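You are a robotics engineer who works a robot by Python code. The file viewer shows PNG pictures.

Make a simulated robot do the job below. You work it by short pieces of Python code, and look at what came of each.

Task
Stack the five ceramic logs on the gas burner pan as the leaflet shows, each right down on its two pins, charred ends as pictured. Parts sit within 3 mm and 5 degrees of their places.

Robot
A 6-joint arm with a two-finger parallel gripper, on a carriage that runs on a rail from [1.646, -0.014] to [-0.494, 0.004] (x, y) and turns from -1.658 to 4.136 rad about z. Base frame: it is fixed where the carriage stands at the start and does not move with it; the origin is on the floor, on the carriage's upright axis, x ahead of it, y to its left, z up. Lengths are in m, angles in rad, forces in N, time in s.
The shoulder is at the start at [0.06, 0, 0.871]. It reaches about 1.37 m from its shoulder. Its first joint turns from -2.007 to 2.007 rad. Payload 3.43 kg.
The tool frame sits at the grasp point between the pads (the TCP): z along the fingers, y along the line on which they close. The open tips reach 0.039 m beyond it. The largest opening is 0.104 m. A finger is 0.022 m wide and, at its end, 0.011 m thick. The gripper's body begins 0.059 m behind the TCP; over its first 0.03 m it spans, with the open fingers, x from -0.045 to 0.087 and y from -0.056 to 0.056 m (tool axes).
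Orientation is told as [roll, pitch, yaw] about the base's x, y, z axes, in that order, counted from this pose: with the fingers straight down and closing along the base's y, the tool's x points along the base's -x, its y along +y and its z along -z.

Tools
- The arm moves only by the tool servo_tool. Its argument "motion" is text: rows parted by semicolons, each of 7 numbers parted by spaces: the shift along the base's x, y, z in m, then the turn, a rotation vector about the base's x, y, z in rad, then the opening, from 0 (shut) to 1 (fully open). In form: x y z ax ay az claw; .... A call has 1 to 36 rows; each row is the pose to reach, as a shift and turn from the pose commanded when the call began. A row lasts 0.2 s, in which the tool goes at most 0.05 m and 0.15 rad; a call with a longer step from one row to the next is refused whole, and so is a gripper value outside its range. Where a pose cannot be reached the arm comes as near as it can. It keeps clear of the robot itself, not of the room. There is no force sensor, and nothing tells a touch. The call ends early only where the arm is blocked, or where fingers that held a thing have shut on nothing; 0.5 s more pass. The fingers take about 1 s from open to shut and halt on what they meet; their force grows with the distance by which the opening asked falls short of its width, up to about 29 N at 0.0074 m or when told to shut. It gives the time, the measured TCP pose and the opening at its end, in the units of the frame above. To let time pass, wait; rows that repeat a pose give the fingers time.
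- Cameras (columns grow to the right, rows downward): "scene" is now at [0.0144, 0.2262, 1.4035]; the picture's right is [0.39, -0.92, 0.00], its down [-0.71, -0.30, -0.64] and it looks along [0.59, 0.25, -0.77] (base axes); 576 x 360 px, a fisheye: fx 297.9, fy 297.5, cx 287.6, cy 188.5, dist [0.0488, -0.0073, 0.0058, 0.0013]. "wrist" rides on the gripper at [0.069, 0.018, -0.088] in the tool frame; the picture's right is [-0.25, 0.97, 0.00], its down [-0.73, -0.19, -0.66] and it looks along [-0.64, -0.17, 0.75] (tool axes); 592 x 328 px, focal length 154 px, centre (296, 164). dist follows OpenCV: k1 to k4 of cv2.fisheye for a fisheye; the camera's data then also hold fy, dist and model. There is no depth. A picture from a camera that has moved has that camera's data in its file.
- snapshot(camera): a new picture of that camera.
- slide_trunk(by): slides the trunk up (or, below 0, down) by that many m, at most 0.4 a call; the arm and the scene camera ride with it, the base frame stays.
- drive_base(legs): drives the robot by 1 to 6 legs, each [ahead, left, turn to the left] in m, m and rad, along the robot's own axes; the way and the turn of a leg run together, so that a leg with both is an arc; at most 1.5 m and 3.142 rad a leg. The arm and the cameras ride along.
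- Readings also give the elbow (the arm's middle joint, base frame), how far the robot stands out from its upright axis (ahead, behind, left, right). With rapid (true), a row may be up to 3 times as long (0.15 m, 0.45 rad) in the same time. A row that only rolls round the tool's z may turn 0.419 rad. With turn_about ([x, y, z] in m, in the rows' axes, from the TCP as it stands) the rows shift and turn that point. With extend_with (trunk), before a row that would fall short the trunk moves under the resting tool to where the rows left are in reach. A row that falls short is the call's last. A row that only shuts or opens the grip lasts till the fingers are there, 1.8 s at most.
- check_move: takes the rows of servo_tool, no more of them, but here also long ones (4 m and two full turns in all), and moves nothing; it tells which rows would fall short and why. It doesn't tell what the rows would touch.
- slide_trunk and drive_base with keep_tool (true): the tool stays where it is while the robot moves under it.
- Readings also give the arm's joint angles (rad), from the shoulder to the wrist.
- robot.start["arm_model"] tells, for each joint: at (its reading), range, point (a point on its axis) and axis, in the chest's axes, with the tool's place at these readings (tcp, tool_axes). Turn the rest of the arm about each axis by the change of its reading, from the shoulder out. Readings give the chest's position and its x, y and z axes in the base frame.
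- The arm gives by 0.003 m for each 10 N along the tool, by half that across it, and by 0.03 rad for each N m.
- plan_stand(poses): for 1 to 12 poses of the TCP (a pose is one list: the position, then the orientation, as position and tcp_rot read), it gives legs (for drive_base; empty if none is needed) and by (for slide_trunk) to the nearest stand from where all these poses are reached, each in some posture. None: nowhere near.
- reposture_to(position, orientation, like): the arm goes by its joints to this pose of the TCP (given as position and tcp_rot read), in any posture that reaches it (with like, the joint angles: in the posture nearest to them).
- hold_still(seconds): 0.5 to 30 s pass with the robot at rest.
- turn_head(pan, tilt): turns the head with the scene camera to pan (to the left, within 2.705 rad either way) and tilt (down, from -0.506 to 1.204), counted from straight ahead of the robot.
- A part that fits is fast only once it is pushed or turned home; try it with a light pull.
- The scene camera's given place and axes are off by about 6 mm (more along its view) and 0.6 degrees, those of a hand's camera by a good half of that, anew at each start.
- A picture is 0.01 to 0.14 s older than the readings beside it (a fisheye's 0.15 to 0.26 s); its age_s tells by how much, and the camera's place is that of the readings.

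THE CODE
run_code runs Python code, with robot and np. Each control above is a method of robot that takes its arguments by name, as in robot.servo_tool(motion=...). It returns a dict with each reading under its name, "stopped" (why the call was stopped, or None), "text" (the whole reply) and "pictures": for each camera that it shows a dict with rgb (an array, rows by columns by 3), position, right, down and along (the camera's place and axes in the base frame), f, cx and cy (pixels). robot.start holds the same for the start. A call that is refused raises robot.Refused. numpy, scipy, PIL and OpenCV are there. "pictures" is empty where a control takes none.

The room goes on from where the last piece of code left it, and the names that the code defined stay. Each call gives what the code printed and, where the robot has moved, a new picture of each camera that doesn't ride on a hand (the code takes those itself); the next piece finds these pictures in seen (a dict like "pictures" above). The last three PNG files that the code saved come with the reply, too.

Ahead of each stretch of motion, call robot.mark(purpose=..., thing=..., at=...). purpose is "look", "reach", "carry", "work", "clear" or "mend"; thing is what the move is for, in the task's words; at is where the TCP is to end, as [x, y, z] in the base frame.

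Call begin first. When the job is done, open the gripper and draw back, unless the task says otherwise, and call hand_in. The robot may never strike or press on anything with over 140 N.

Request:
begin()

```text
The code runs in /workdir/runs/start0.
time_s: 0.0
position: [0.8111, 0.0265, 1.0892]
tcp_rot: [0.001, -0.001, 0.0]
finger_gap: 0.1039
joint angles: [-0.037, 0.422, 0.0, 1.646, 0.0, 1.073, 0.037]
elbow: [0.3856, 0.0106, 1.484]
trunk travel left (down, up): [-0.486, 0.504]
robot x, y, heading: [-0.0032, 0.0018, 0.002]
stands out: [1.877, 0.725, 0.405, 0.247]
chest position: [0.0002, 0.0002, 0.8713]
chest axes: [[1.0, 0.0, 0.0], [0.0, 1.0, 0.0], [0.0, 0.0, 1.0]]
head pan, tilt: [0.4, 0.873]
at 0 s; pictures: scene
```

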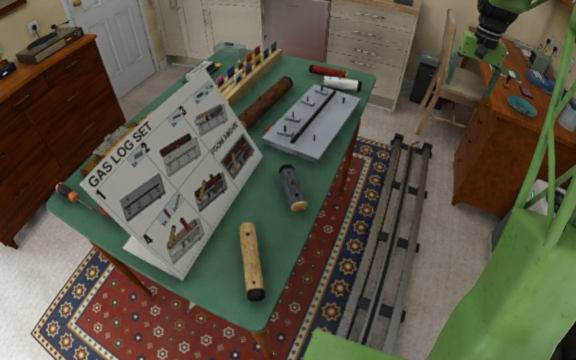

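```python
import cv2, json
from PIL import Image
print(robot.start.keys())
for k,v in robot.start.items():
    if k!='pictures': print(k, v)
p=robot.start['pictures']
for c in p:
    print(c,{k:v for k,v in p[c].items() if k!='rgb'})
def save(pic,name,s=2,crop=None):
    a=pic['rgb'] if isinstance(pic,dict) else pic
    if crop is not None:
        x0,y0,x1,y1=crop; a=a[y0:y1,x0:x1]
    a=cv2.resize(a,None,fx=s,fy=s,interpolation=cv2.INTER_CUBIC)
    Image.fromarray(a).save(name)
s0=robot.snapshot(camera='scene')['pictures']['scene']
w0=robot.snapshot(camera='wrist')['pictures']['wrist']
print({k:v for k,v in w0.items() if k!='rgb'})
save(s0,'s0.png',3); save(w0,'w0.png',2); save(s0,'s0c.png',6,(70,50,270,290))
```

```text
dict_keys(['stopped', 'text', 'time_s', 'position', 'tcp_rot', 'finger_gap', 'joint angles', 'elbow', 'trunk travel left (down, up)', 'robot x, y, heading', 'stands out', 'chest position', 'chest axes', 'head pan, tilt', 'pictures', 'arm_model'])
stopped None
text time_s: 0.0
position: [0.8111, 0.0265, 1.0892]
tcp_rot: [0.001, -0.001, 0.0]
finger_gap: 0.1039
joint angles: [-0.037, 0.422, 0.0, 1.646, 0.0, 1.073, 0.037]
elbow: [0.3856, 0.0106, 1.484]
trunk travel left (down, up): [-0.486, 0.504]
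robot x, y, heading: [-0.0032, 0.0018, 0.002]
stands out: [1.877, 0.725, 0.405, 0.247]
chest position: [0.0002, 0.0002, 0.8713]
chest axes: [[1.0, 0.0, 0.0], [0.0, 1.0, 0.0], [0.0, 0.0, 1.0]]
head pan, tilt: [0.4, 0.873]
time_s 0.0
position [0.8111, 0.0265, 1.0892]
tcp_rot [0.001, -0.001, 0.0]
finger_gap 0.1039
joint angles [-0.037, 0.422, 0.0, 1.646, 0.0, 1.073, 0.037]
elbow [0.3856, 0.0106, 1.484]
trunk travel left (down, up) [-0.486, 0.504]
robot x, y, heading [-0.0032, 0.0018, 0.002]
stands out [1.877, 0.725, 0.405, 0.247]
chest position [0.0002, 0.0002, 0.8713]
chest axes [[1.0, 0.0, 0.0], [0.0, 1.0, 0.0], [0.0, 0.0, 1.0]]
head pan, tilt [0.4, 0.873]
arm_model {'at': [-0.03613, 0.42167, 0.0, 1.64654, 0.0, 1.0732, 0.03613], 'range': [[-1.95477, 1.95477], [-0.31416, 2.70526], [0.0, 0.0], [0.03491, 2.56563], [-2.86234, 2.86234], [-2.00713, 2.00713], [-3.00197, 3.00197]], 'point': [[0.06, 0.0, -0.1], [0.06, 0.0, 0.0], [0.1447, 0.0031, 0.1889], [0.3846, 0.0117, 0.6105], [0.536, 0.0172, 0.5811], [0.8107, 0.0271, 0.4318], [0.8107, 0.0271, 0.3618]], 'axis': [[0.0, 0.0, -1.0], [-0.0361, 0.9993, 0.0], [0.0, 0.0, 0.0], [-0.0361, 0.9993, 0.0], [0.8782, 0.0317, -0.4773], [-0.0361, 0.9993, 0.0], [0.0, 0.0, -1.0]], 'slides': [False, False, False, False, False, False, False], 'tcp': [0.8107, 0.0271, 0.2173], 'tool_axes': [[-1.0, 0.0, 0.0], [0.0, 1.0, 0.0], [0.0, 0.0, -1.0]]}
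scene {'position': array([0.0144, 0.2262, 1.4035]), 'right': array([ 0.3897, -0.9209,  0.    ]), 'down': array([-0.7056, -0.2986, -0.6426]), 'along': array([ 0.5918,  0.2504, -0.7662]), 'f': 297.9, 'cx': 287.6, 'cy': 188.5, 'fy': 297.5, 'dist': array([ 0.0488, -0.0073,  0.0058,  0.0013]), 'model': 'fisheye', 'age_s': 0.252}
wrist {'position': array([0.7416, 0.045 , 1.1771]), 'right': array([ 2.533e-01,  9.674e-01, -3.000e-04]), 'down': array([ 0.7296, -0.1909,  0.6566]), 'along': array([ 0.6352, -0.1666, -0.7541]), 'f': 153.9, 'cx': 296.0, 'cy': 164.0, 'age_s': 0.017}
{'position': array([0.7416, 0.045 , 1.1771]), 'right': array([ 2.533e-01,  9.674e-01, -3.000e-04]), 'down': array([ 0.7296, -0.1909,  0.6566]), 'along': array([ 0.6352, -0.1666, -0.7541]), 'f': 153.9, 'cx': 296.0, 'cy': 164.0, 'age_s': 0.017}
at 0 s; pictures: s0.png, w0.png, s0c.png
```

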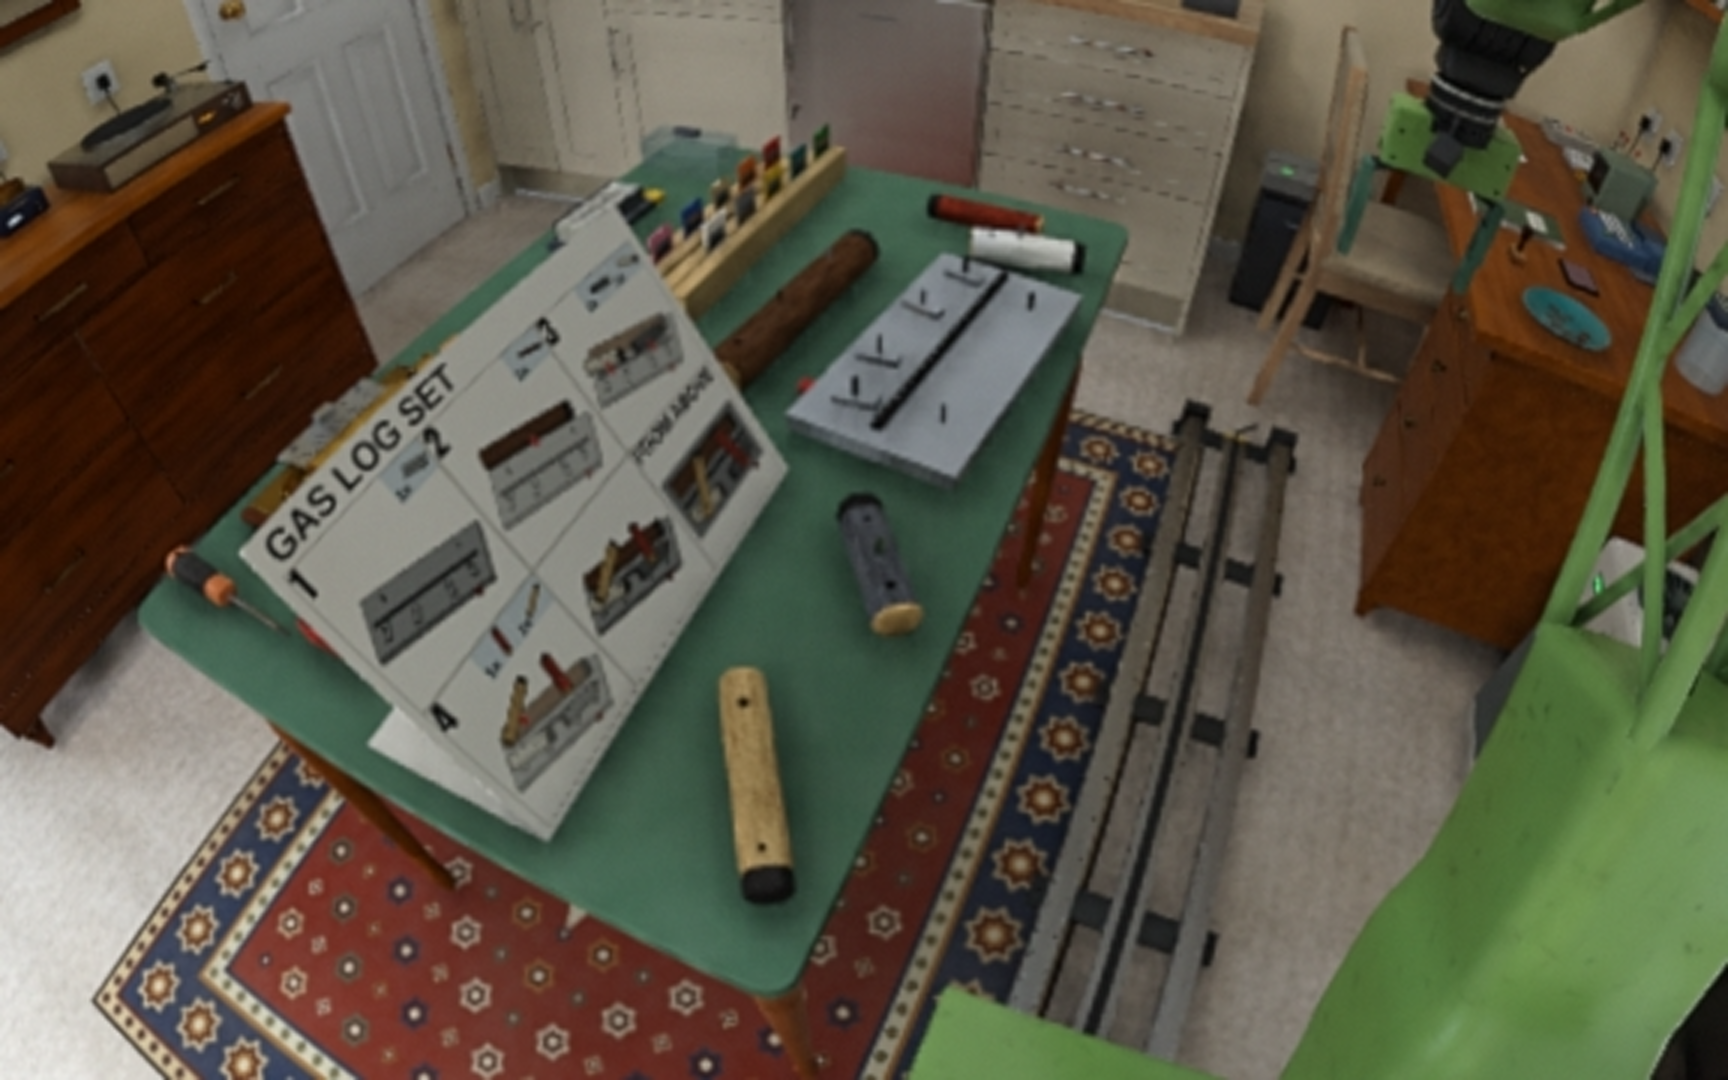

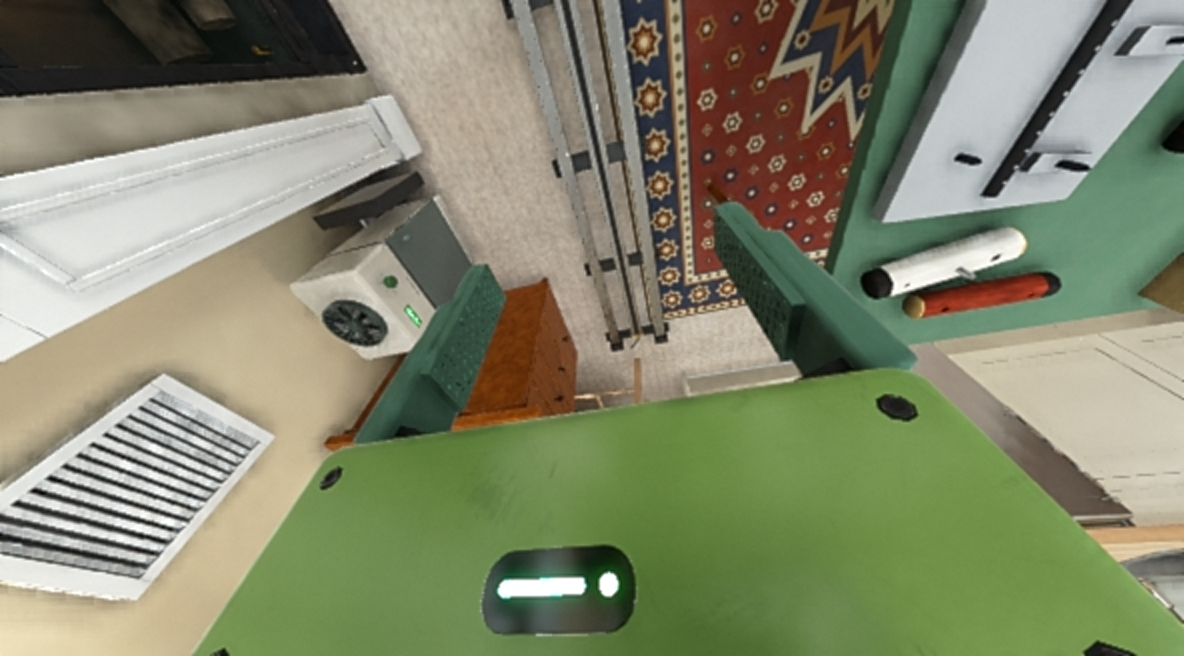

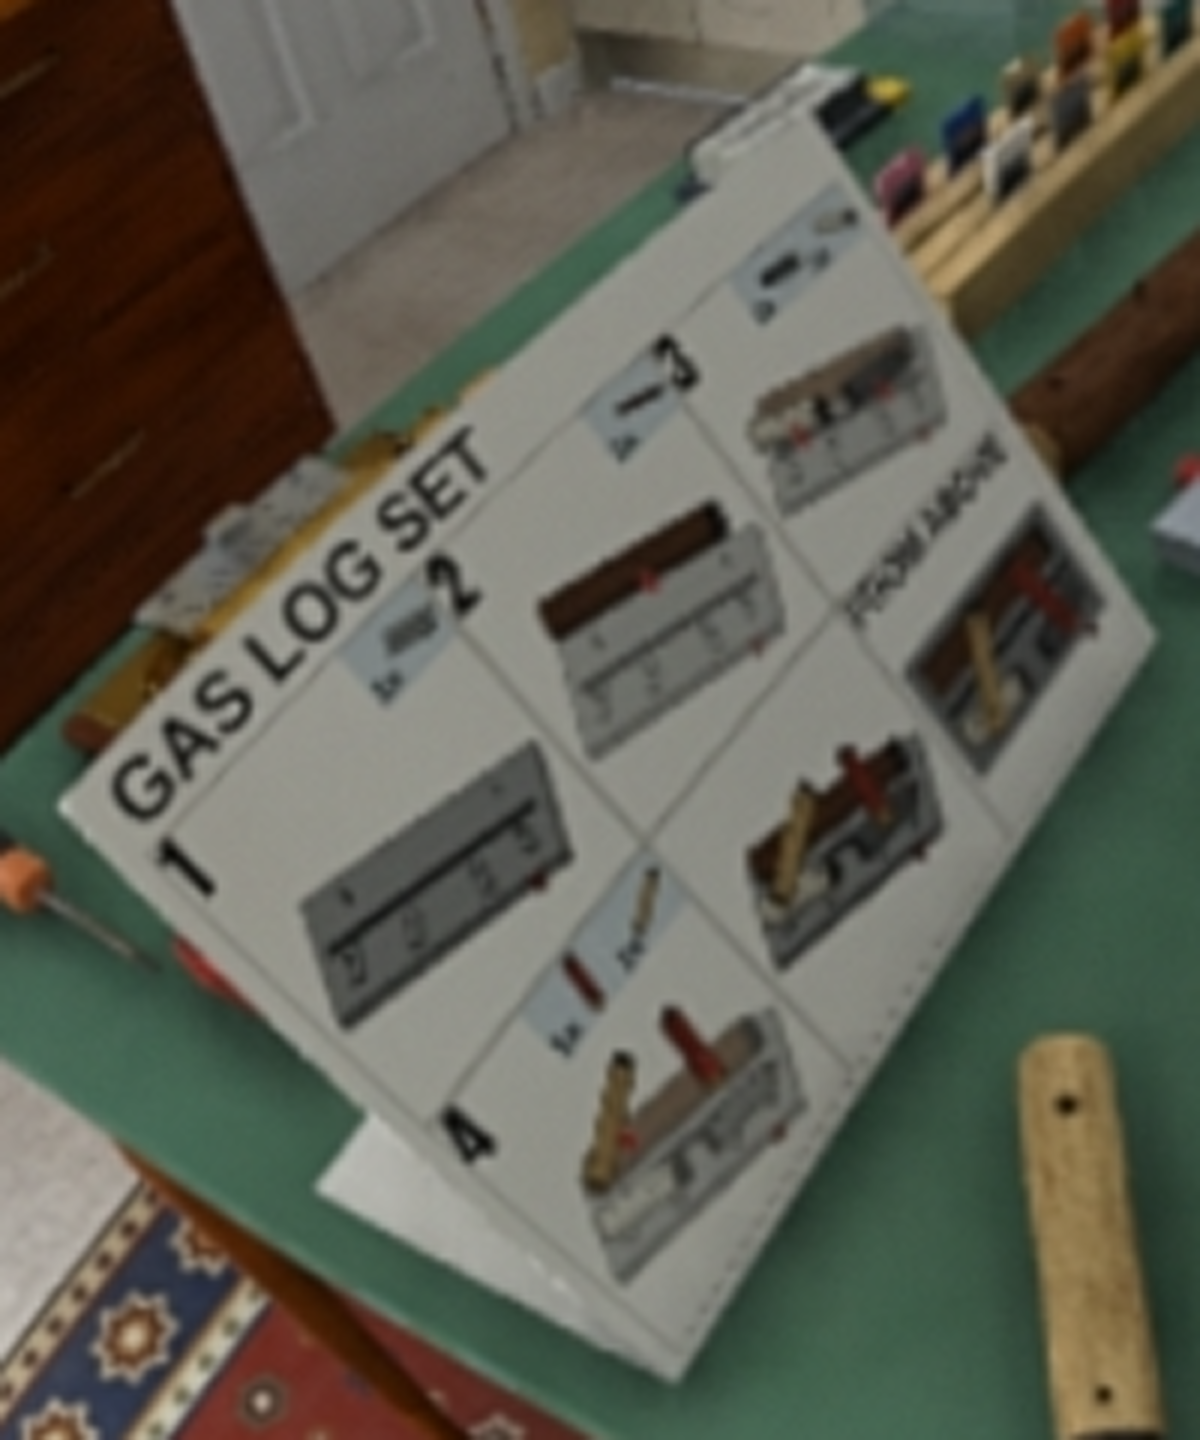

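```python
from scipy.spatial.transform import Rotation as Rot
from scipy.optimize import least_squares
np.set_printoptions(precision=4,suppress=True,linewidth=150)
def camR(c):
    M=np.array([c['right'],c['down'],c['along']],float)
    U,S,Vt=np.linalg.svd(M); return U@Vt
def proj(c,P):
    P=np.atleast_2d(np.array(P,float)); q=(P-np.array(c['position']))@camR(c).T
    if c.get('model')=='fisheye':
        r=np.hypot(q[:,0],q[:,1]); th=np.arctan2(r,q[:,2]); k=c['dist']
        td=th*(1+k[0]*th**2+k[1]*th**4+k[2]*th**6+k[3]*th**8); s=td/np.maximum(r,1e-12)
        return np.c_[c['cx']+c['f']*q[:,0]*s,c['cy']+c['fy']*q[:,1]*s]
    z=np.where(q[:,2]>1e-4,q[:,2],1e-4)
    return np.c_[c['cx']+c['f']*q[:,0]/z,c['cy']+c['f']*q[:,1]/z]
def ray(c,uv):
    u,v=uv
    if c.get('model')=='fisheye':
        x=(u-c['cx'])/c['f']; y=(v-c['cy'])/c['fy']; td=np.hypot(x,y); k=c['dist']; th=td
        for i in range(20): th=td/(1+k[0]*th**2+k[1]*th**4+k[2]*th**6+k[3]*th**8)
        d=np.array([np.sin(th)*x/max(td,1e-12),np.sin(th)*y/max(td,1e-12),np.cos(th)])
    else:
        d=np.array([(u-c['cx'])/c['f'],(v-c['cy'])/c['f'],1]); d/=np.linalg.norm(d)
    return camR(c).T@d
def onz(c,uv,z):
    d=ray(c,uv); p=np.array(c['position']); return p+d*(z-p[2])/d[2]
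def tri(obs):
    A=np.zeros((3,3)); b=np.zeros(3)
    for c,uv in obs:
        d=ray(c,uv); M=np.eye(3)-np.outer(d,d); A+=M; b+=M@np.array(c['position'])
    P=np.linalg.solve(A,b)
    return P,[np.round(proj(c,P)[0]-uv,1) for c,uv in obs]
for n,a,b in [('pan corner',(1081,294),(878,219)),('pin base',(1031,309),(958,158)),('pin top',(1031,293),(978,160)),('tube end',(1005,273),(990,194)),('white char',(1079,257),(876,283)),('red char',(933,206),(1052,283))]:
    print(n,tri([(s0,np.array(a)/3),(w0,np.array(b)/2)]))
```

```text
pan corner (array([0.9669, 0.3396, 0.817 ]), [array([0.3, 0.6]), array([1. , 0.5])])
pin base (array([0.9107, 0.3908, 0.8188]), [array([-0.3, -0.7]), array([-1.5, -0.5])])
pin top (array([0.9089, 0.3923, 0.8401]), [array([-0.1, -0.2]), array([-0.5, -0.2])])
tube end (array([0.958 , 0.4366, 0.8278]), [array([-0. , -0.1]), array([-0.1, -0.1])])
white char (array([1.0648, 0.3645, 0.8152]), [array([-0.1, -0.3]), array([-0.4, -0.3])])
red char (array([1.1167, 0.5866, 0.8188]), [array([-0.2, -1.2]), array([-2.2, -1.4])])
at 0 s; pictures: none, as the robot has not moved
```

```python
def ortho(c,z,x0,x1,y0,y1,res,name=None,grid=0.05):
    xs=np.arange(x0,x1,res); ys=np.arange(y1,y0,-res)
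    X,Y=np.meshgrid(xs,ys); P=np.c_[X.ravel(),Y.ravel(),np.full(X.size,z)]
    uv=proj(c,P).reshape(X.shape+(2,)).astype(np.float32)-0.5
    im=cv2.remap(c['rgb'],uv[...,0],uv[...,1],cv2.INTER_CUBIC)
    if grid:
        for gx in np.arange(np.ceil(x0/grid)*grid,x1,grid):
            i=int(round((gx-x0)/res)); cv2.line(im,(i,0),(i,8),(255,255,0),1); cv2.putText(im,'%.2f'%gx,(i-15,22),0,0.4,(255,255,0),1)
            for gy in np.arange(np.ceil(y0/grid)*grid,y1,grid):
                j=int(round((y1-gy)/res)); cv2.circle(im,(i,j),1,(255,255,0),-1)
        for gy in np.arange(np.ceil(y0/grid)*grid,y1,grid):
            j=int(round((y1-gy)/res)); cv2.putText(im,'%.2f'%gy,(0,j+4),0,0.4,(255,255,0),1)
    if name: Image.fromarray(im).save(name)
    return im
ortho(s0,0.81,-0.05,1.3,0.2,1.2,0.001,'o.png',0.1);
```

```text
at 0 s; pictures: o.png
```

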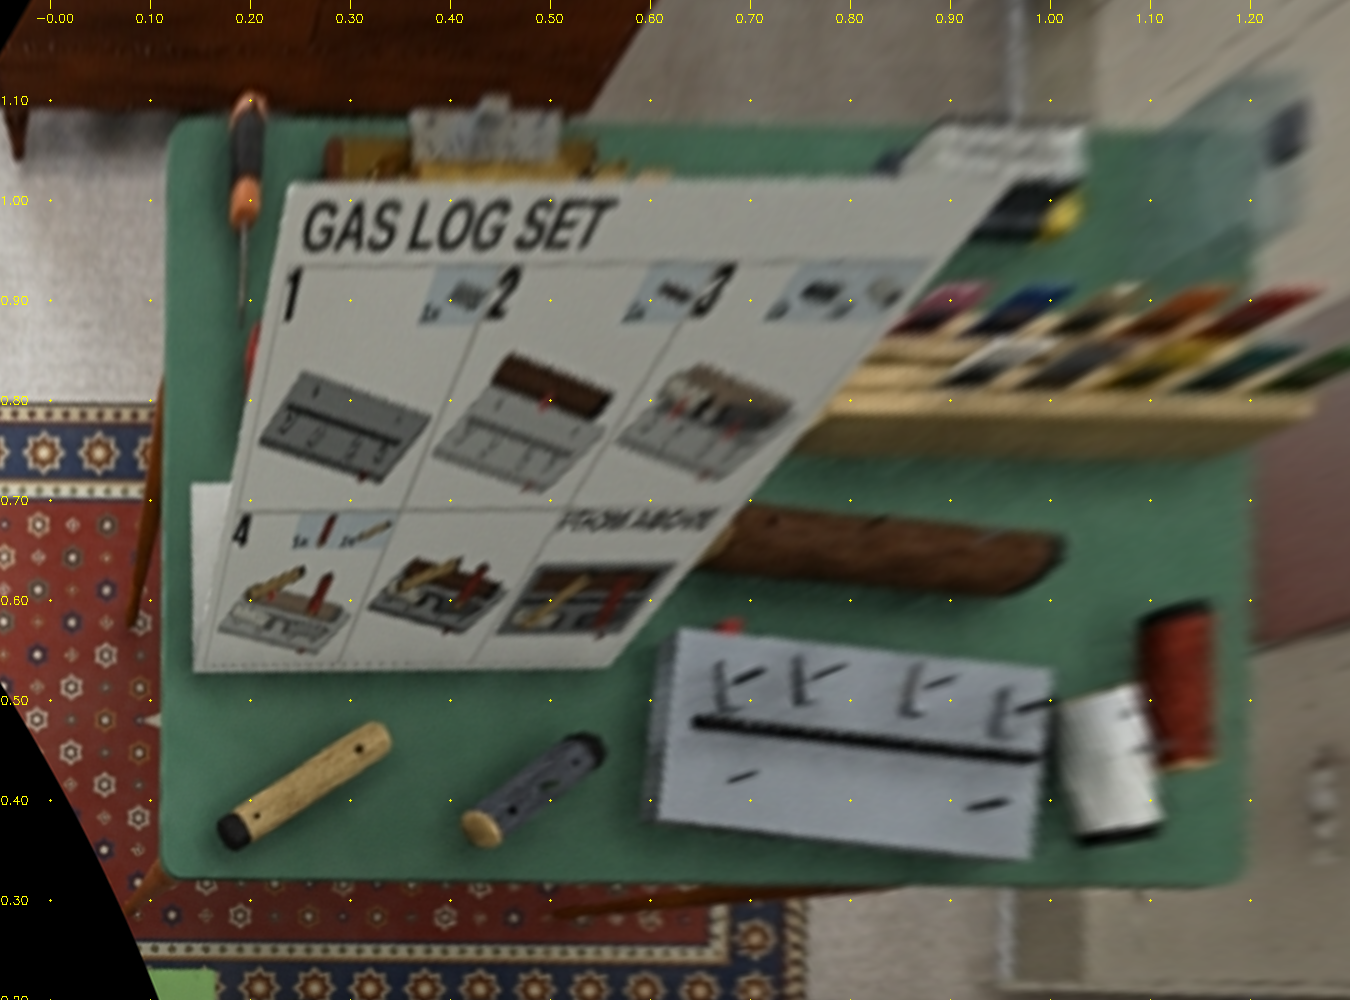

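```python
robot.mark(purpose='look',thing='leaflet',at=[0.811,0.027,1.089])
r=robot.turn_head(pan=1.15,tilt=1.0)
print(r['text'])
s1=robot.snapshot(camera='scene')['pictures']['scene']
print({k:v for k,v in s1.items() if k!='rgb'})
save(s1,'s1.png',3)
```

```text
time_s: 1.5
position: [0.8111, 0.0265, 1.0892]
tcp_rot: [0.001, -0.001, 0.0]
finger_gap: 0.1039
joint angles: [-0.037, 0.422, 0.0, 1.646, 0.0, 1.073, 0.037]
elbow: [0.3856, 0.0106, 1.484]
trunk travel left (down, up): [-0.486, 0.504]
robot x, y, heading: [-0.0032, 0.0018, 0.002]
stands out: [1.877, 0.725, 0.341, 0.247]
chest position: [0.0002, 0.0002, 0.8713]
chest axes: [[1.0, 0.0, 0.0], [0.0, 1.0, 0.0], [0.0, 0.0, 1.0]]
head pan, tilt: [1.15, 1.0]
{'position': array([-0.0302,  0.2612,  1.3938]), 'right': array([ 0.9128, -0.4084,  0.    ]), 'down': array([-0.3436, -0.7679, -0.5406]), 'along': array([ 0.2208,  0.4935, -0.8413]), 'f': 297.9, 'cx': 287.6, 'cy': 188.5, 'fy': 297.5, 'dist': array([ 0.0488, -0.0073,  0.0058,  0.0013]), 'model': 'fisheye', 'age_s': 0.223}
at 2 s; pictures: scene, s1.png
```

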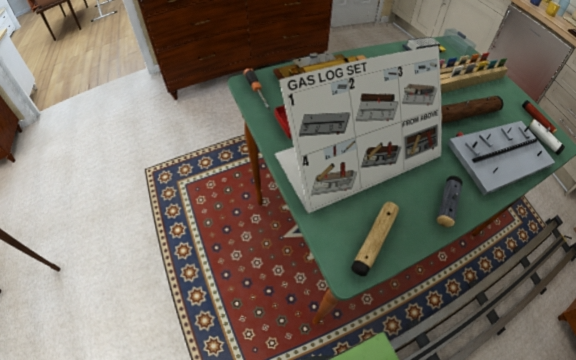

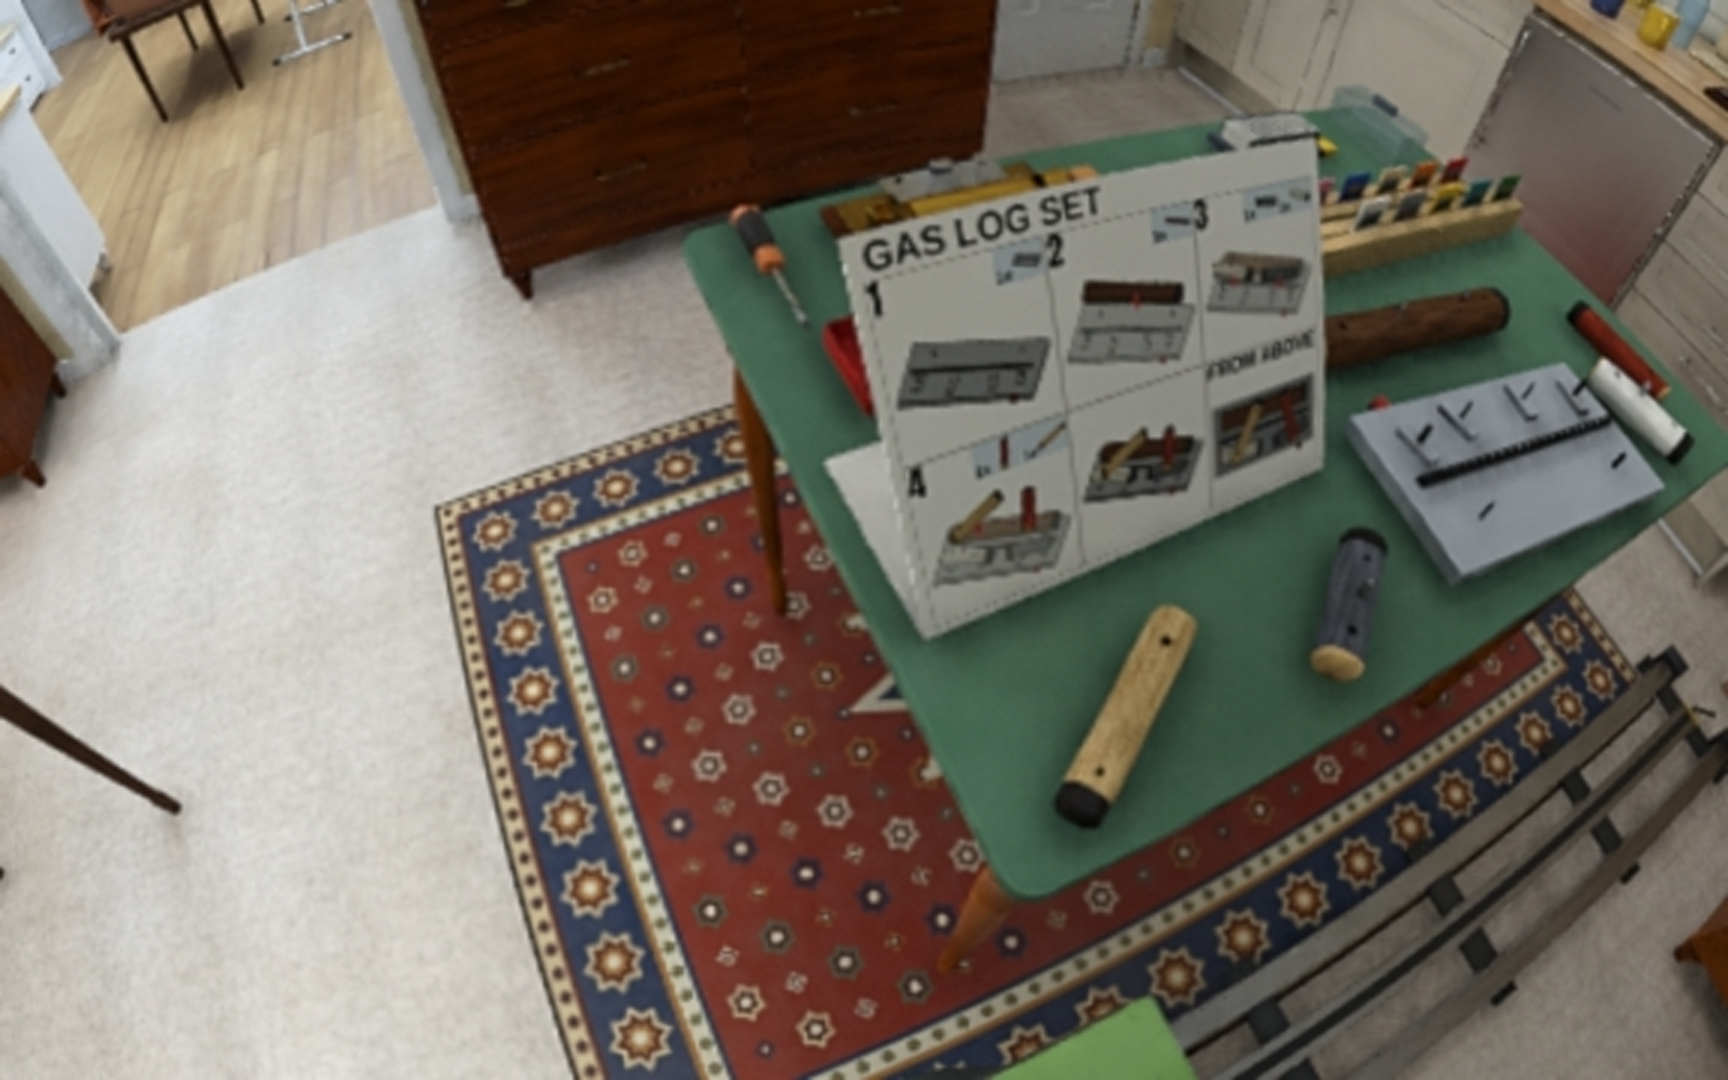

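```python
cs1=np.array([(838,237),(1316,140),(1323,468),(927,640)])/3
cs0=np.array([(239,552),(613,203),(788,468),(549,842)])/3
def lf(p):
    o=np.array([p[0],p[1],0.797]); ex=np.array([np.cos(p[2]),np.sin(p[2]),0]); ey=np.cross([0,0,1],ex)*np.cos(p[3])+np.array([0,0,np.sin(p[3])])
    return o,ex,ey,np.array([o+ey*p[5],o+ey*p[5]+ex*p[4],o+ex*p[4],o])
res=least_squares(lambda p:np.r_[(proj(s1,lf(p)[3])-cs1).ravel(),(proj(s0,lf(p)[3])-cs0).ravel()],[0.15,0.53,0,0.8,0.42,0.3])
print(res.x,res.fun); LF=res.x; print(lf(LF)[3])
def leaf(c,name,res=0.0003,box=None):
    o,ex,ey,_=lf(LF); b=box or (0,LF[4],0,LF[5])
    U,V=np.meshgrid(np.arange(b[0],b[1],res),np.arange(b[3],b[2],-res))
    P=o+U.reshape(-1,1)*ex+V.reshape(-1,1)*ey
    uv=proj(c,P).reshape(U.shape+(2,)).astype(np.float32)-0.5
    im=cv2.remap(c['rgb'],uv[...,0],uv[...,1],cv2.INTER_LANCZOS4)
    im=np.clip(im.astype(float)*1.5,0,255).astype(np.uint8)
    Image.fromarray(im).save(name)
leaf(s1,'l1.png')
d=np.radians
poses=[[0.81,0.645,0.84,0,0,d(-6)],[0.79,0.40,0.87,0,0,d(174)],[1.05,0.44,0.84,0,0,d(97)],[0.48,0.41,0.84,0,0,d(38)],[0.26,0.41,0.84,0,0,d(34)],[0.26,0.41,0.95,0,0,d(34)],[1.11,0.51,0.84,0,0,d(88)],[1.11,0.51,0.97,0,0,d(88)]]
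print(robot.plan_stand(poses=poses)['text'])
print(robot.plan_stand(poses=poses[:4]+poses[6:])['text'])
```

```text
[0.145  0.5327 0.0094 1.0487 0.4211 0.3024] [ 0.7416 -0.3299  0.0167 -1.6415  0.2519 -0.8325  0.1588 -1.1252 -0.2854  0.9432  0.5061  1.1424  0.7267  1.0776  0.2427  0.6409]
[[0.1435 0.6835 1.0591]
 [0.5646 0.6875 1.0591]
 [0.5661 0.5367 0.797 ]
 [0.145  0.5327 0.797 ]]
legs: None
by: None
legs: None
by: None
at 2 s; pictures: scene, l1.png
```

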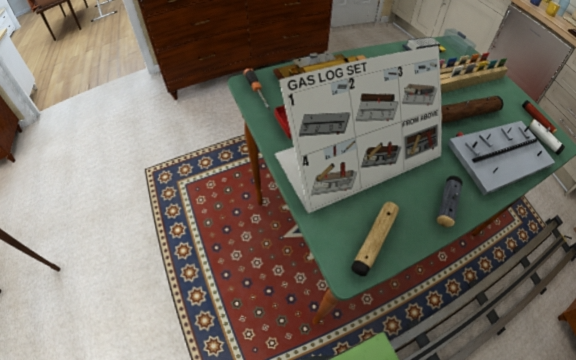

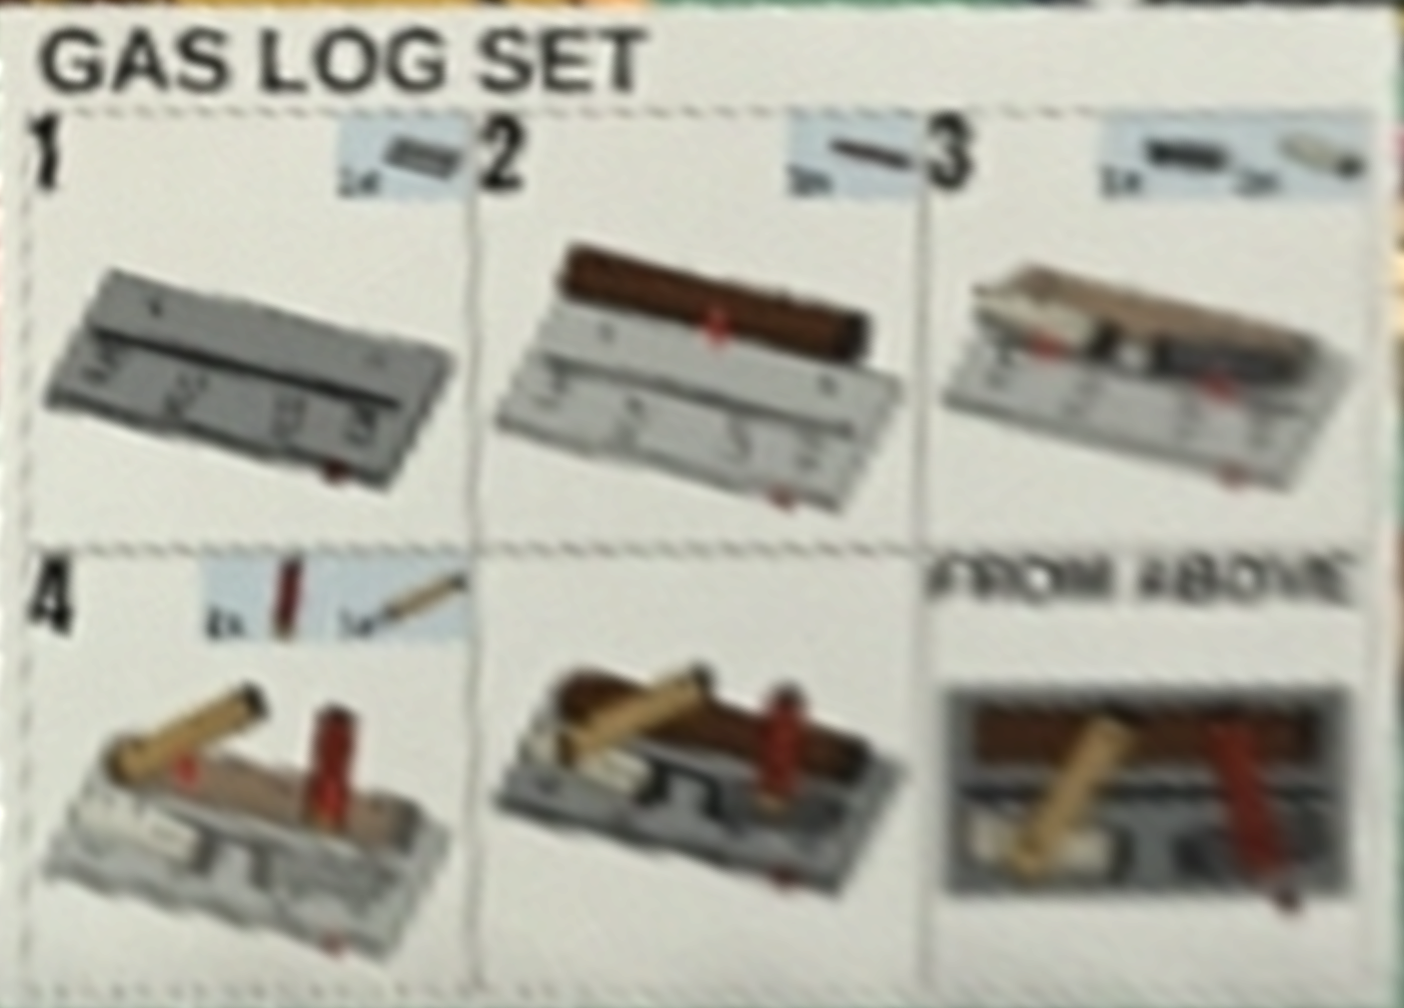

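```python
for p_ in poses:
    print(np.round(p_,2),robot.plan_stand(poses=[p_])['text'].replace('\n',' '))
print(robot.check_move(motion="0 0.62 -0.1 0 0 -0.1 1; 0 0.62 -0.25 0 0 -0.1 1")['text'])
```

```text
[ 0.81  0.64  0.84  0.    0.   -0.1 ] legs: [[0.0834, -0.0007, 0.0], [0.0, 0.0, 0.524]] by: 0.1
[0.79 0.4  0.87 0.   0.   3.04] legs: [[0.0, 0.0, 0.262]] by: 0.1
[1.05 0.44 0.84 0.   0.   1.69] legs: [[0.2295, -0.002, 0.0], [0.0, 0.0, 0.262]] by: 0.1
[0.48 0.41 0.84 0.   0.   0.66] legs: [[0.0, 0.0, 0.524]] by: 0.0
[0.26 0.41 0.84 0.   0.   0.59] legs: [[0.0, 0.0, -0.262]] by: 0.0
[0.26 0.41 0.95 0.   0.   0.59] legs: [[0.0686, -0.0006, 0.0]] by: 0.1
[1.11 0.51 0.84 0.   0.   1.54] legs: [[0.2897, -0.0025, 0.0], [0.0, 0.0, 0.262]] by: 0.1
[1.11 0.51 0.97 0.   0.   1.54] legs: [[0.3083, -0.0026, 0.0], [0.0, 0.0, 0.262]] by: 0.1
would fall short: row 1, 2 (row 1: the arm would meet the robot's body; short by 0.5 m and 0.07 rad; no clear posture reaches the last pose from here; with extend_with the robot looks for a place from which the rows are in reach)
at 2 s; pictures: scene
```

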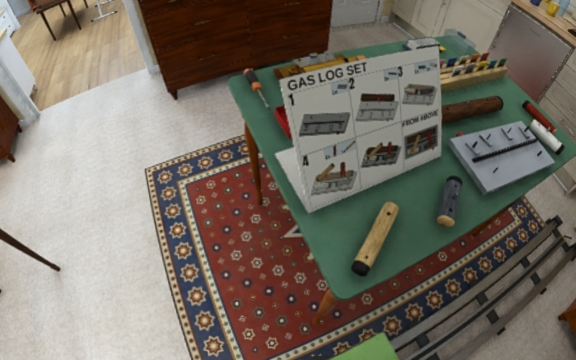

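```python
P0=np.array([0.8111,0.0265,1.0892])
for rad,z in [(0.75,1.089),(0.75,0.85),(0.95,0.85),(0.55,0.85),(0.55,0.6),(0.75,0.6),(0.95,0.6),(0.45,0.4),(0.6,0.4)]:
    for sg in (1,-1):
        rows=[]
        for a in np.arange(0,1.01,0.05):
            P=np.array([0.06+rad*np.cos(a),sg*rad*np.sin(a),z])-P0
            rows.append('%.4f %.4f %.4f 0 0 0 1'%tuple(P))
        t=robot.check_move(motion=';'.join(rows))['text']
        print(rad,z,sg,t[:30],'...',t[t.find('('):][:90])
```

```text
0.75 1.089 1 would fall short: row 6, 7, 8, ... (row 6: the arm would meet the robot's body; short by 0.033 m and 0.0 rad; no clear postur
0.75 1.089 -1 would fall short: row 6, 7, 8, ... (row 6: the arm would meet the robot's body; short by 0.036 m and 0.0 rad; no clear postur
0.75 0.85 1 would fall short: row 6, 7, 8, ... (row 6: the arm would meet the robot's body; short by 0.035 m and 0.0 rad; no clear postur
0.75 0.85 -1 would fall short: row 6, 7, 8, ... (row 6: the arm would meet the robot's body; short by 0.034 m and 0.0 rad; no clear postur
0.95 0.85 1 would fall short: row 6, 7, 8, ... (row 6: the arm would meet the robot's body; short by 0.044 m and 0.0 rad; no clear postur
0.95 0.85 -1 would fall short: row 6, 7, 8, ... (row 6: the arm would meet the robot's body; short by 0.044 m and 0.0 rad; no clear postur
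0.55 0.85 1 would fall short: row 6, 7, 8, ... (row 6: the arm would meet the robot's body; short by 0.026 m and 0.0 rad; no clear postur
0.55 0.85 -1 would fall short: row 6, 7, 8, ... (row 6: the arm would meet the robot's body; short by 0.025 m and 0.0 rad; no clear postur
0.55 0.6 1 would fall short: row 6, 7, 8, ... (row 6: the arm would meet the robot's body; short by 0.027 m and 0.0 rad; no clear postur
0.55 0.6 -1 would fall short: row 6, 7, 8, ... (row 6: the arm would meet the robot's body; short by 0.025 m and 0.0 rad; no clear postur
0.75 0.6 1 would fall short: row 6, 7, 8, ... (row 6: the arm would meet the robot's body; short by 0.036 m and 0.0 rad; no clear postur
0.75 0.6 -1 would fall short: row 6, 7, 8, ... (row 6: the arm would meet the robot's body; short by 0.032 m and 0.0 rad; no clear postur
0.95 0.6 1 would fall short: row 6, 7, 8, ... (row 6: the arm would meet the robot's body; short by 0.046 m and 0.0 rad; no clear postur
0.95 0.6 -1 would fall short: row 6, 7, 8, ... (row 6: the arm would meet the robot's body; short by 0.043 m and 0.0 rad; no clear postur
0.45 0.4 1 would fall short: row 6, 7, 8, ... (row 6: the arm would meet the robot's body; short by 0.022 m and 0.0 rad; no clear postur
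0.45 0.4 -1 would fall short: row 6, 7, 8, ... (row 6: the arm would meet the robot's body; short by 0.021 m and 0.0 rad; no clear postur
0.6 0.4 1 would fall short: row 6, 7, 8, ... (row 6: the arm would meet the robot's body; short by 0.029 m and 0.0 rad; no clear postur
0.6 0.4 -1 would fall short: row 6, 7, 8, ... (row 6: the arm would meet the robot's body; short by 0.027 m and 0.0 rad; no clear postur
at 2 s; pictures: scene
```

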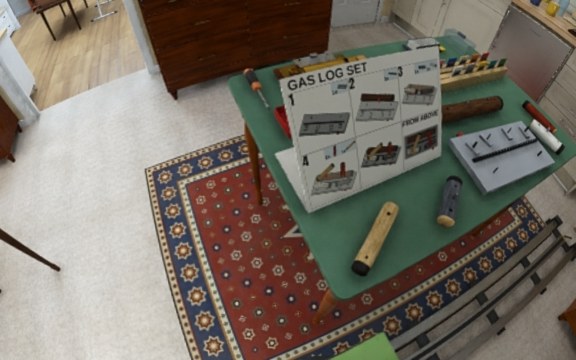

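```python
for z in (0.85,1.3):
  for a in [0.1,0.25,0.4,0.6,0.8,1.0,1.2,1.4,1.6,1.8]:
    print(z,a,robot.plan_stand(poses=[[0.06+0.75*np.cos(a),0.75*np.sin(a),z,0,0,0]])['text'].replace('\n',' '))
for sub in ([0,1],[0,1,2],[0,1,2,6],[1,3],[1,4]):
    print(sub,robot.plan_stand(poses=[poses[i] for i in sub])['text'].replace('\n',' '))
```

```text
0.85 0.1 legs: [] by: 0.0
0.85 0.25 legs: [] by: 0.1
0.85 0.4 legs: [[0.0, 0.0, 0.262]] by: 0.0
0.85 0.6 legs: [[0.0, 0.0, 0.262]] by: 0.1
0.85 0.8 legs: [[0.0, 0.0, -0.524]] by: 0.1
0.85 1.0 legs: [[0.0, 0.0, -0.262]] by: 0.1
0.85 1.2 legs: [] by: 0.1
0.85 1.4 legs: [] by: 0.0
0.85 1.6 legs: [] by: 0.0
0.85 1.8 legs: [[-0.0666, 0.0006, 0.0]] by: 0.0
1.3 0.1 legs: [] by: 0.1
1.3 0.25 legs: [] by: 0.1
1.3 0.4 legs: [[0.0, 0.0, 0.262]] by: 0.1
1.3 0.6 legs: [[0.0, 0.0, 0.262]] by: 0.1
1.3 0.8 legs: [[0.0, 0.0, 0.524]] by: 0.1
1.3 1.0 legs: [[0.0, 0.0, -0.262]] by: 0.2
1.3 1.2 legs: [] by: 0.1
1.3 1.4 legs: [] by: 0.1
1.3 1.6 legs: [] by: 0.3
1.3 1.8 legs: [[0.0, 0.0, 0.262]] by: 0.3
[0, 1] legs: [[0.0834, -0.0007, 0.0], [0.0, 0.0, 0.524]] by: 0.1
[0, 1, 2] legs: [[0.1584, -0.0014, 0.0], [0.0, 0.0, 0.524]] by: 0.1
[0, 1, 2, 6] legs: [[0.2333, -0.002, 0.0], [0.0, 0.0, 0.524]] by: 0.1
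[1, 3] legs: [[0.0, 0.0, 0.524]] by: 0.0
[1, 4] legs: None by: None
at 2 s; pictures: scene
```

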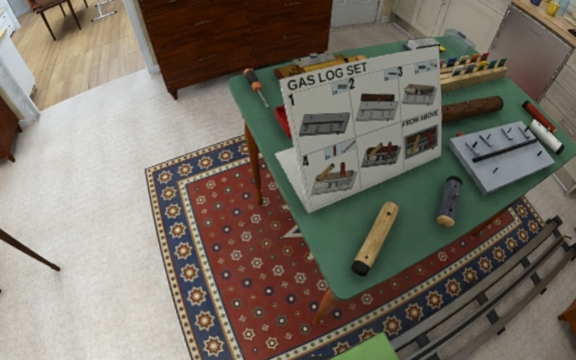

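```python
print(tri([(s0,np.array((950,987))/3),(s1,np.array((1152,998))/3)]))
for z in (0.1,0.2,0.3,0.5,0.6,0.7,0.8): print(z,onz(s1,np.array((1152,998))/3,z),onz(s0,np.array((950,987))/3,z))
print('leg foot',onz(s1,np.array((945,968))/3,0),onz(s0,np.array((1023,590))/3,0))
save(s1,'a.png',8,(420,85,576,205))
save(s0,'b.png',8,(225,55,380,170))
save(w0,'c.png',8,(410,0,592,170))
```

```text
(array([0.1747, 0.2261, 0.7616]), [array([0.5, 1. ]), array([ 0.3, -1.1])])
0.1 [0.3856 0.1859 0.1   ] [0.3432 0.2297 0.1   ]
0.2 [0.3534 0.1917 0.2   ] [0.318  0.2294 0.2   ]
0.3 [0.3213 0.1975 0.3   ] [0.2928 0.2292 0.3   ]
0.5 [0.257  0.2092 0.5   ] [0.2423 0.2286 0.5   ]
0.6 [0.2249 0.215  0.6   ] [0.2171 0.2284 0.6   ]
0.7 [0.1928 0.2208 0.7   ] [0.1919 0.2281 0.7   ]
0.8 [0.1606 0.2266 0.8   ] [0.1666 0.2278 0.8   ]
leg foot [0.1536 0.3684 0.    ] [1.1651 0.3614 0.    ]
at 2 s; pictures: a.png, b.png, c.png
```

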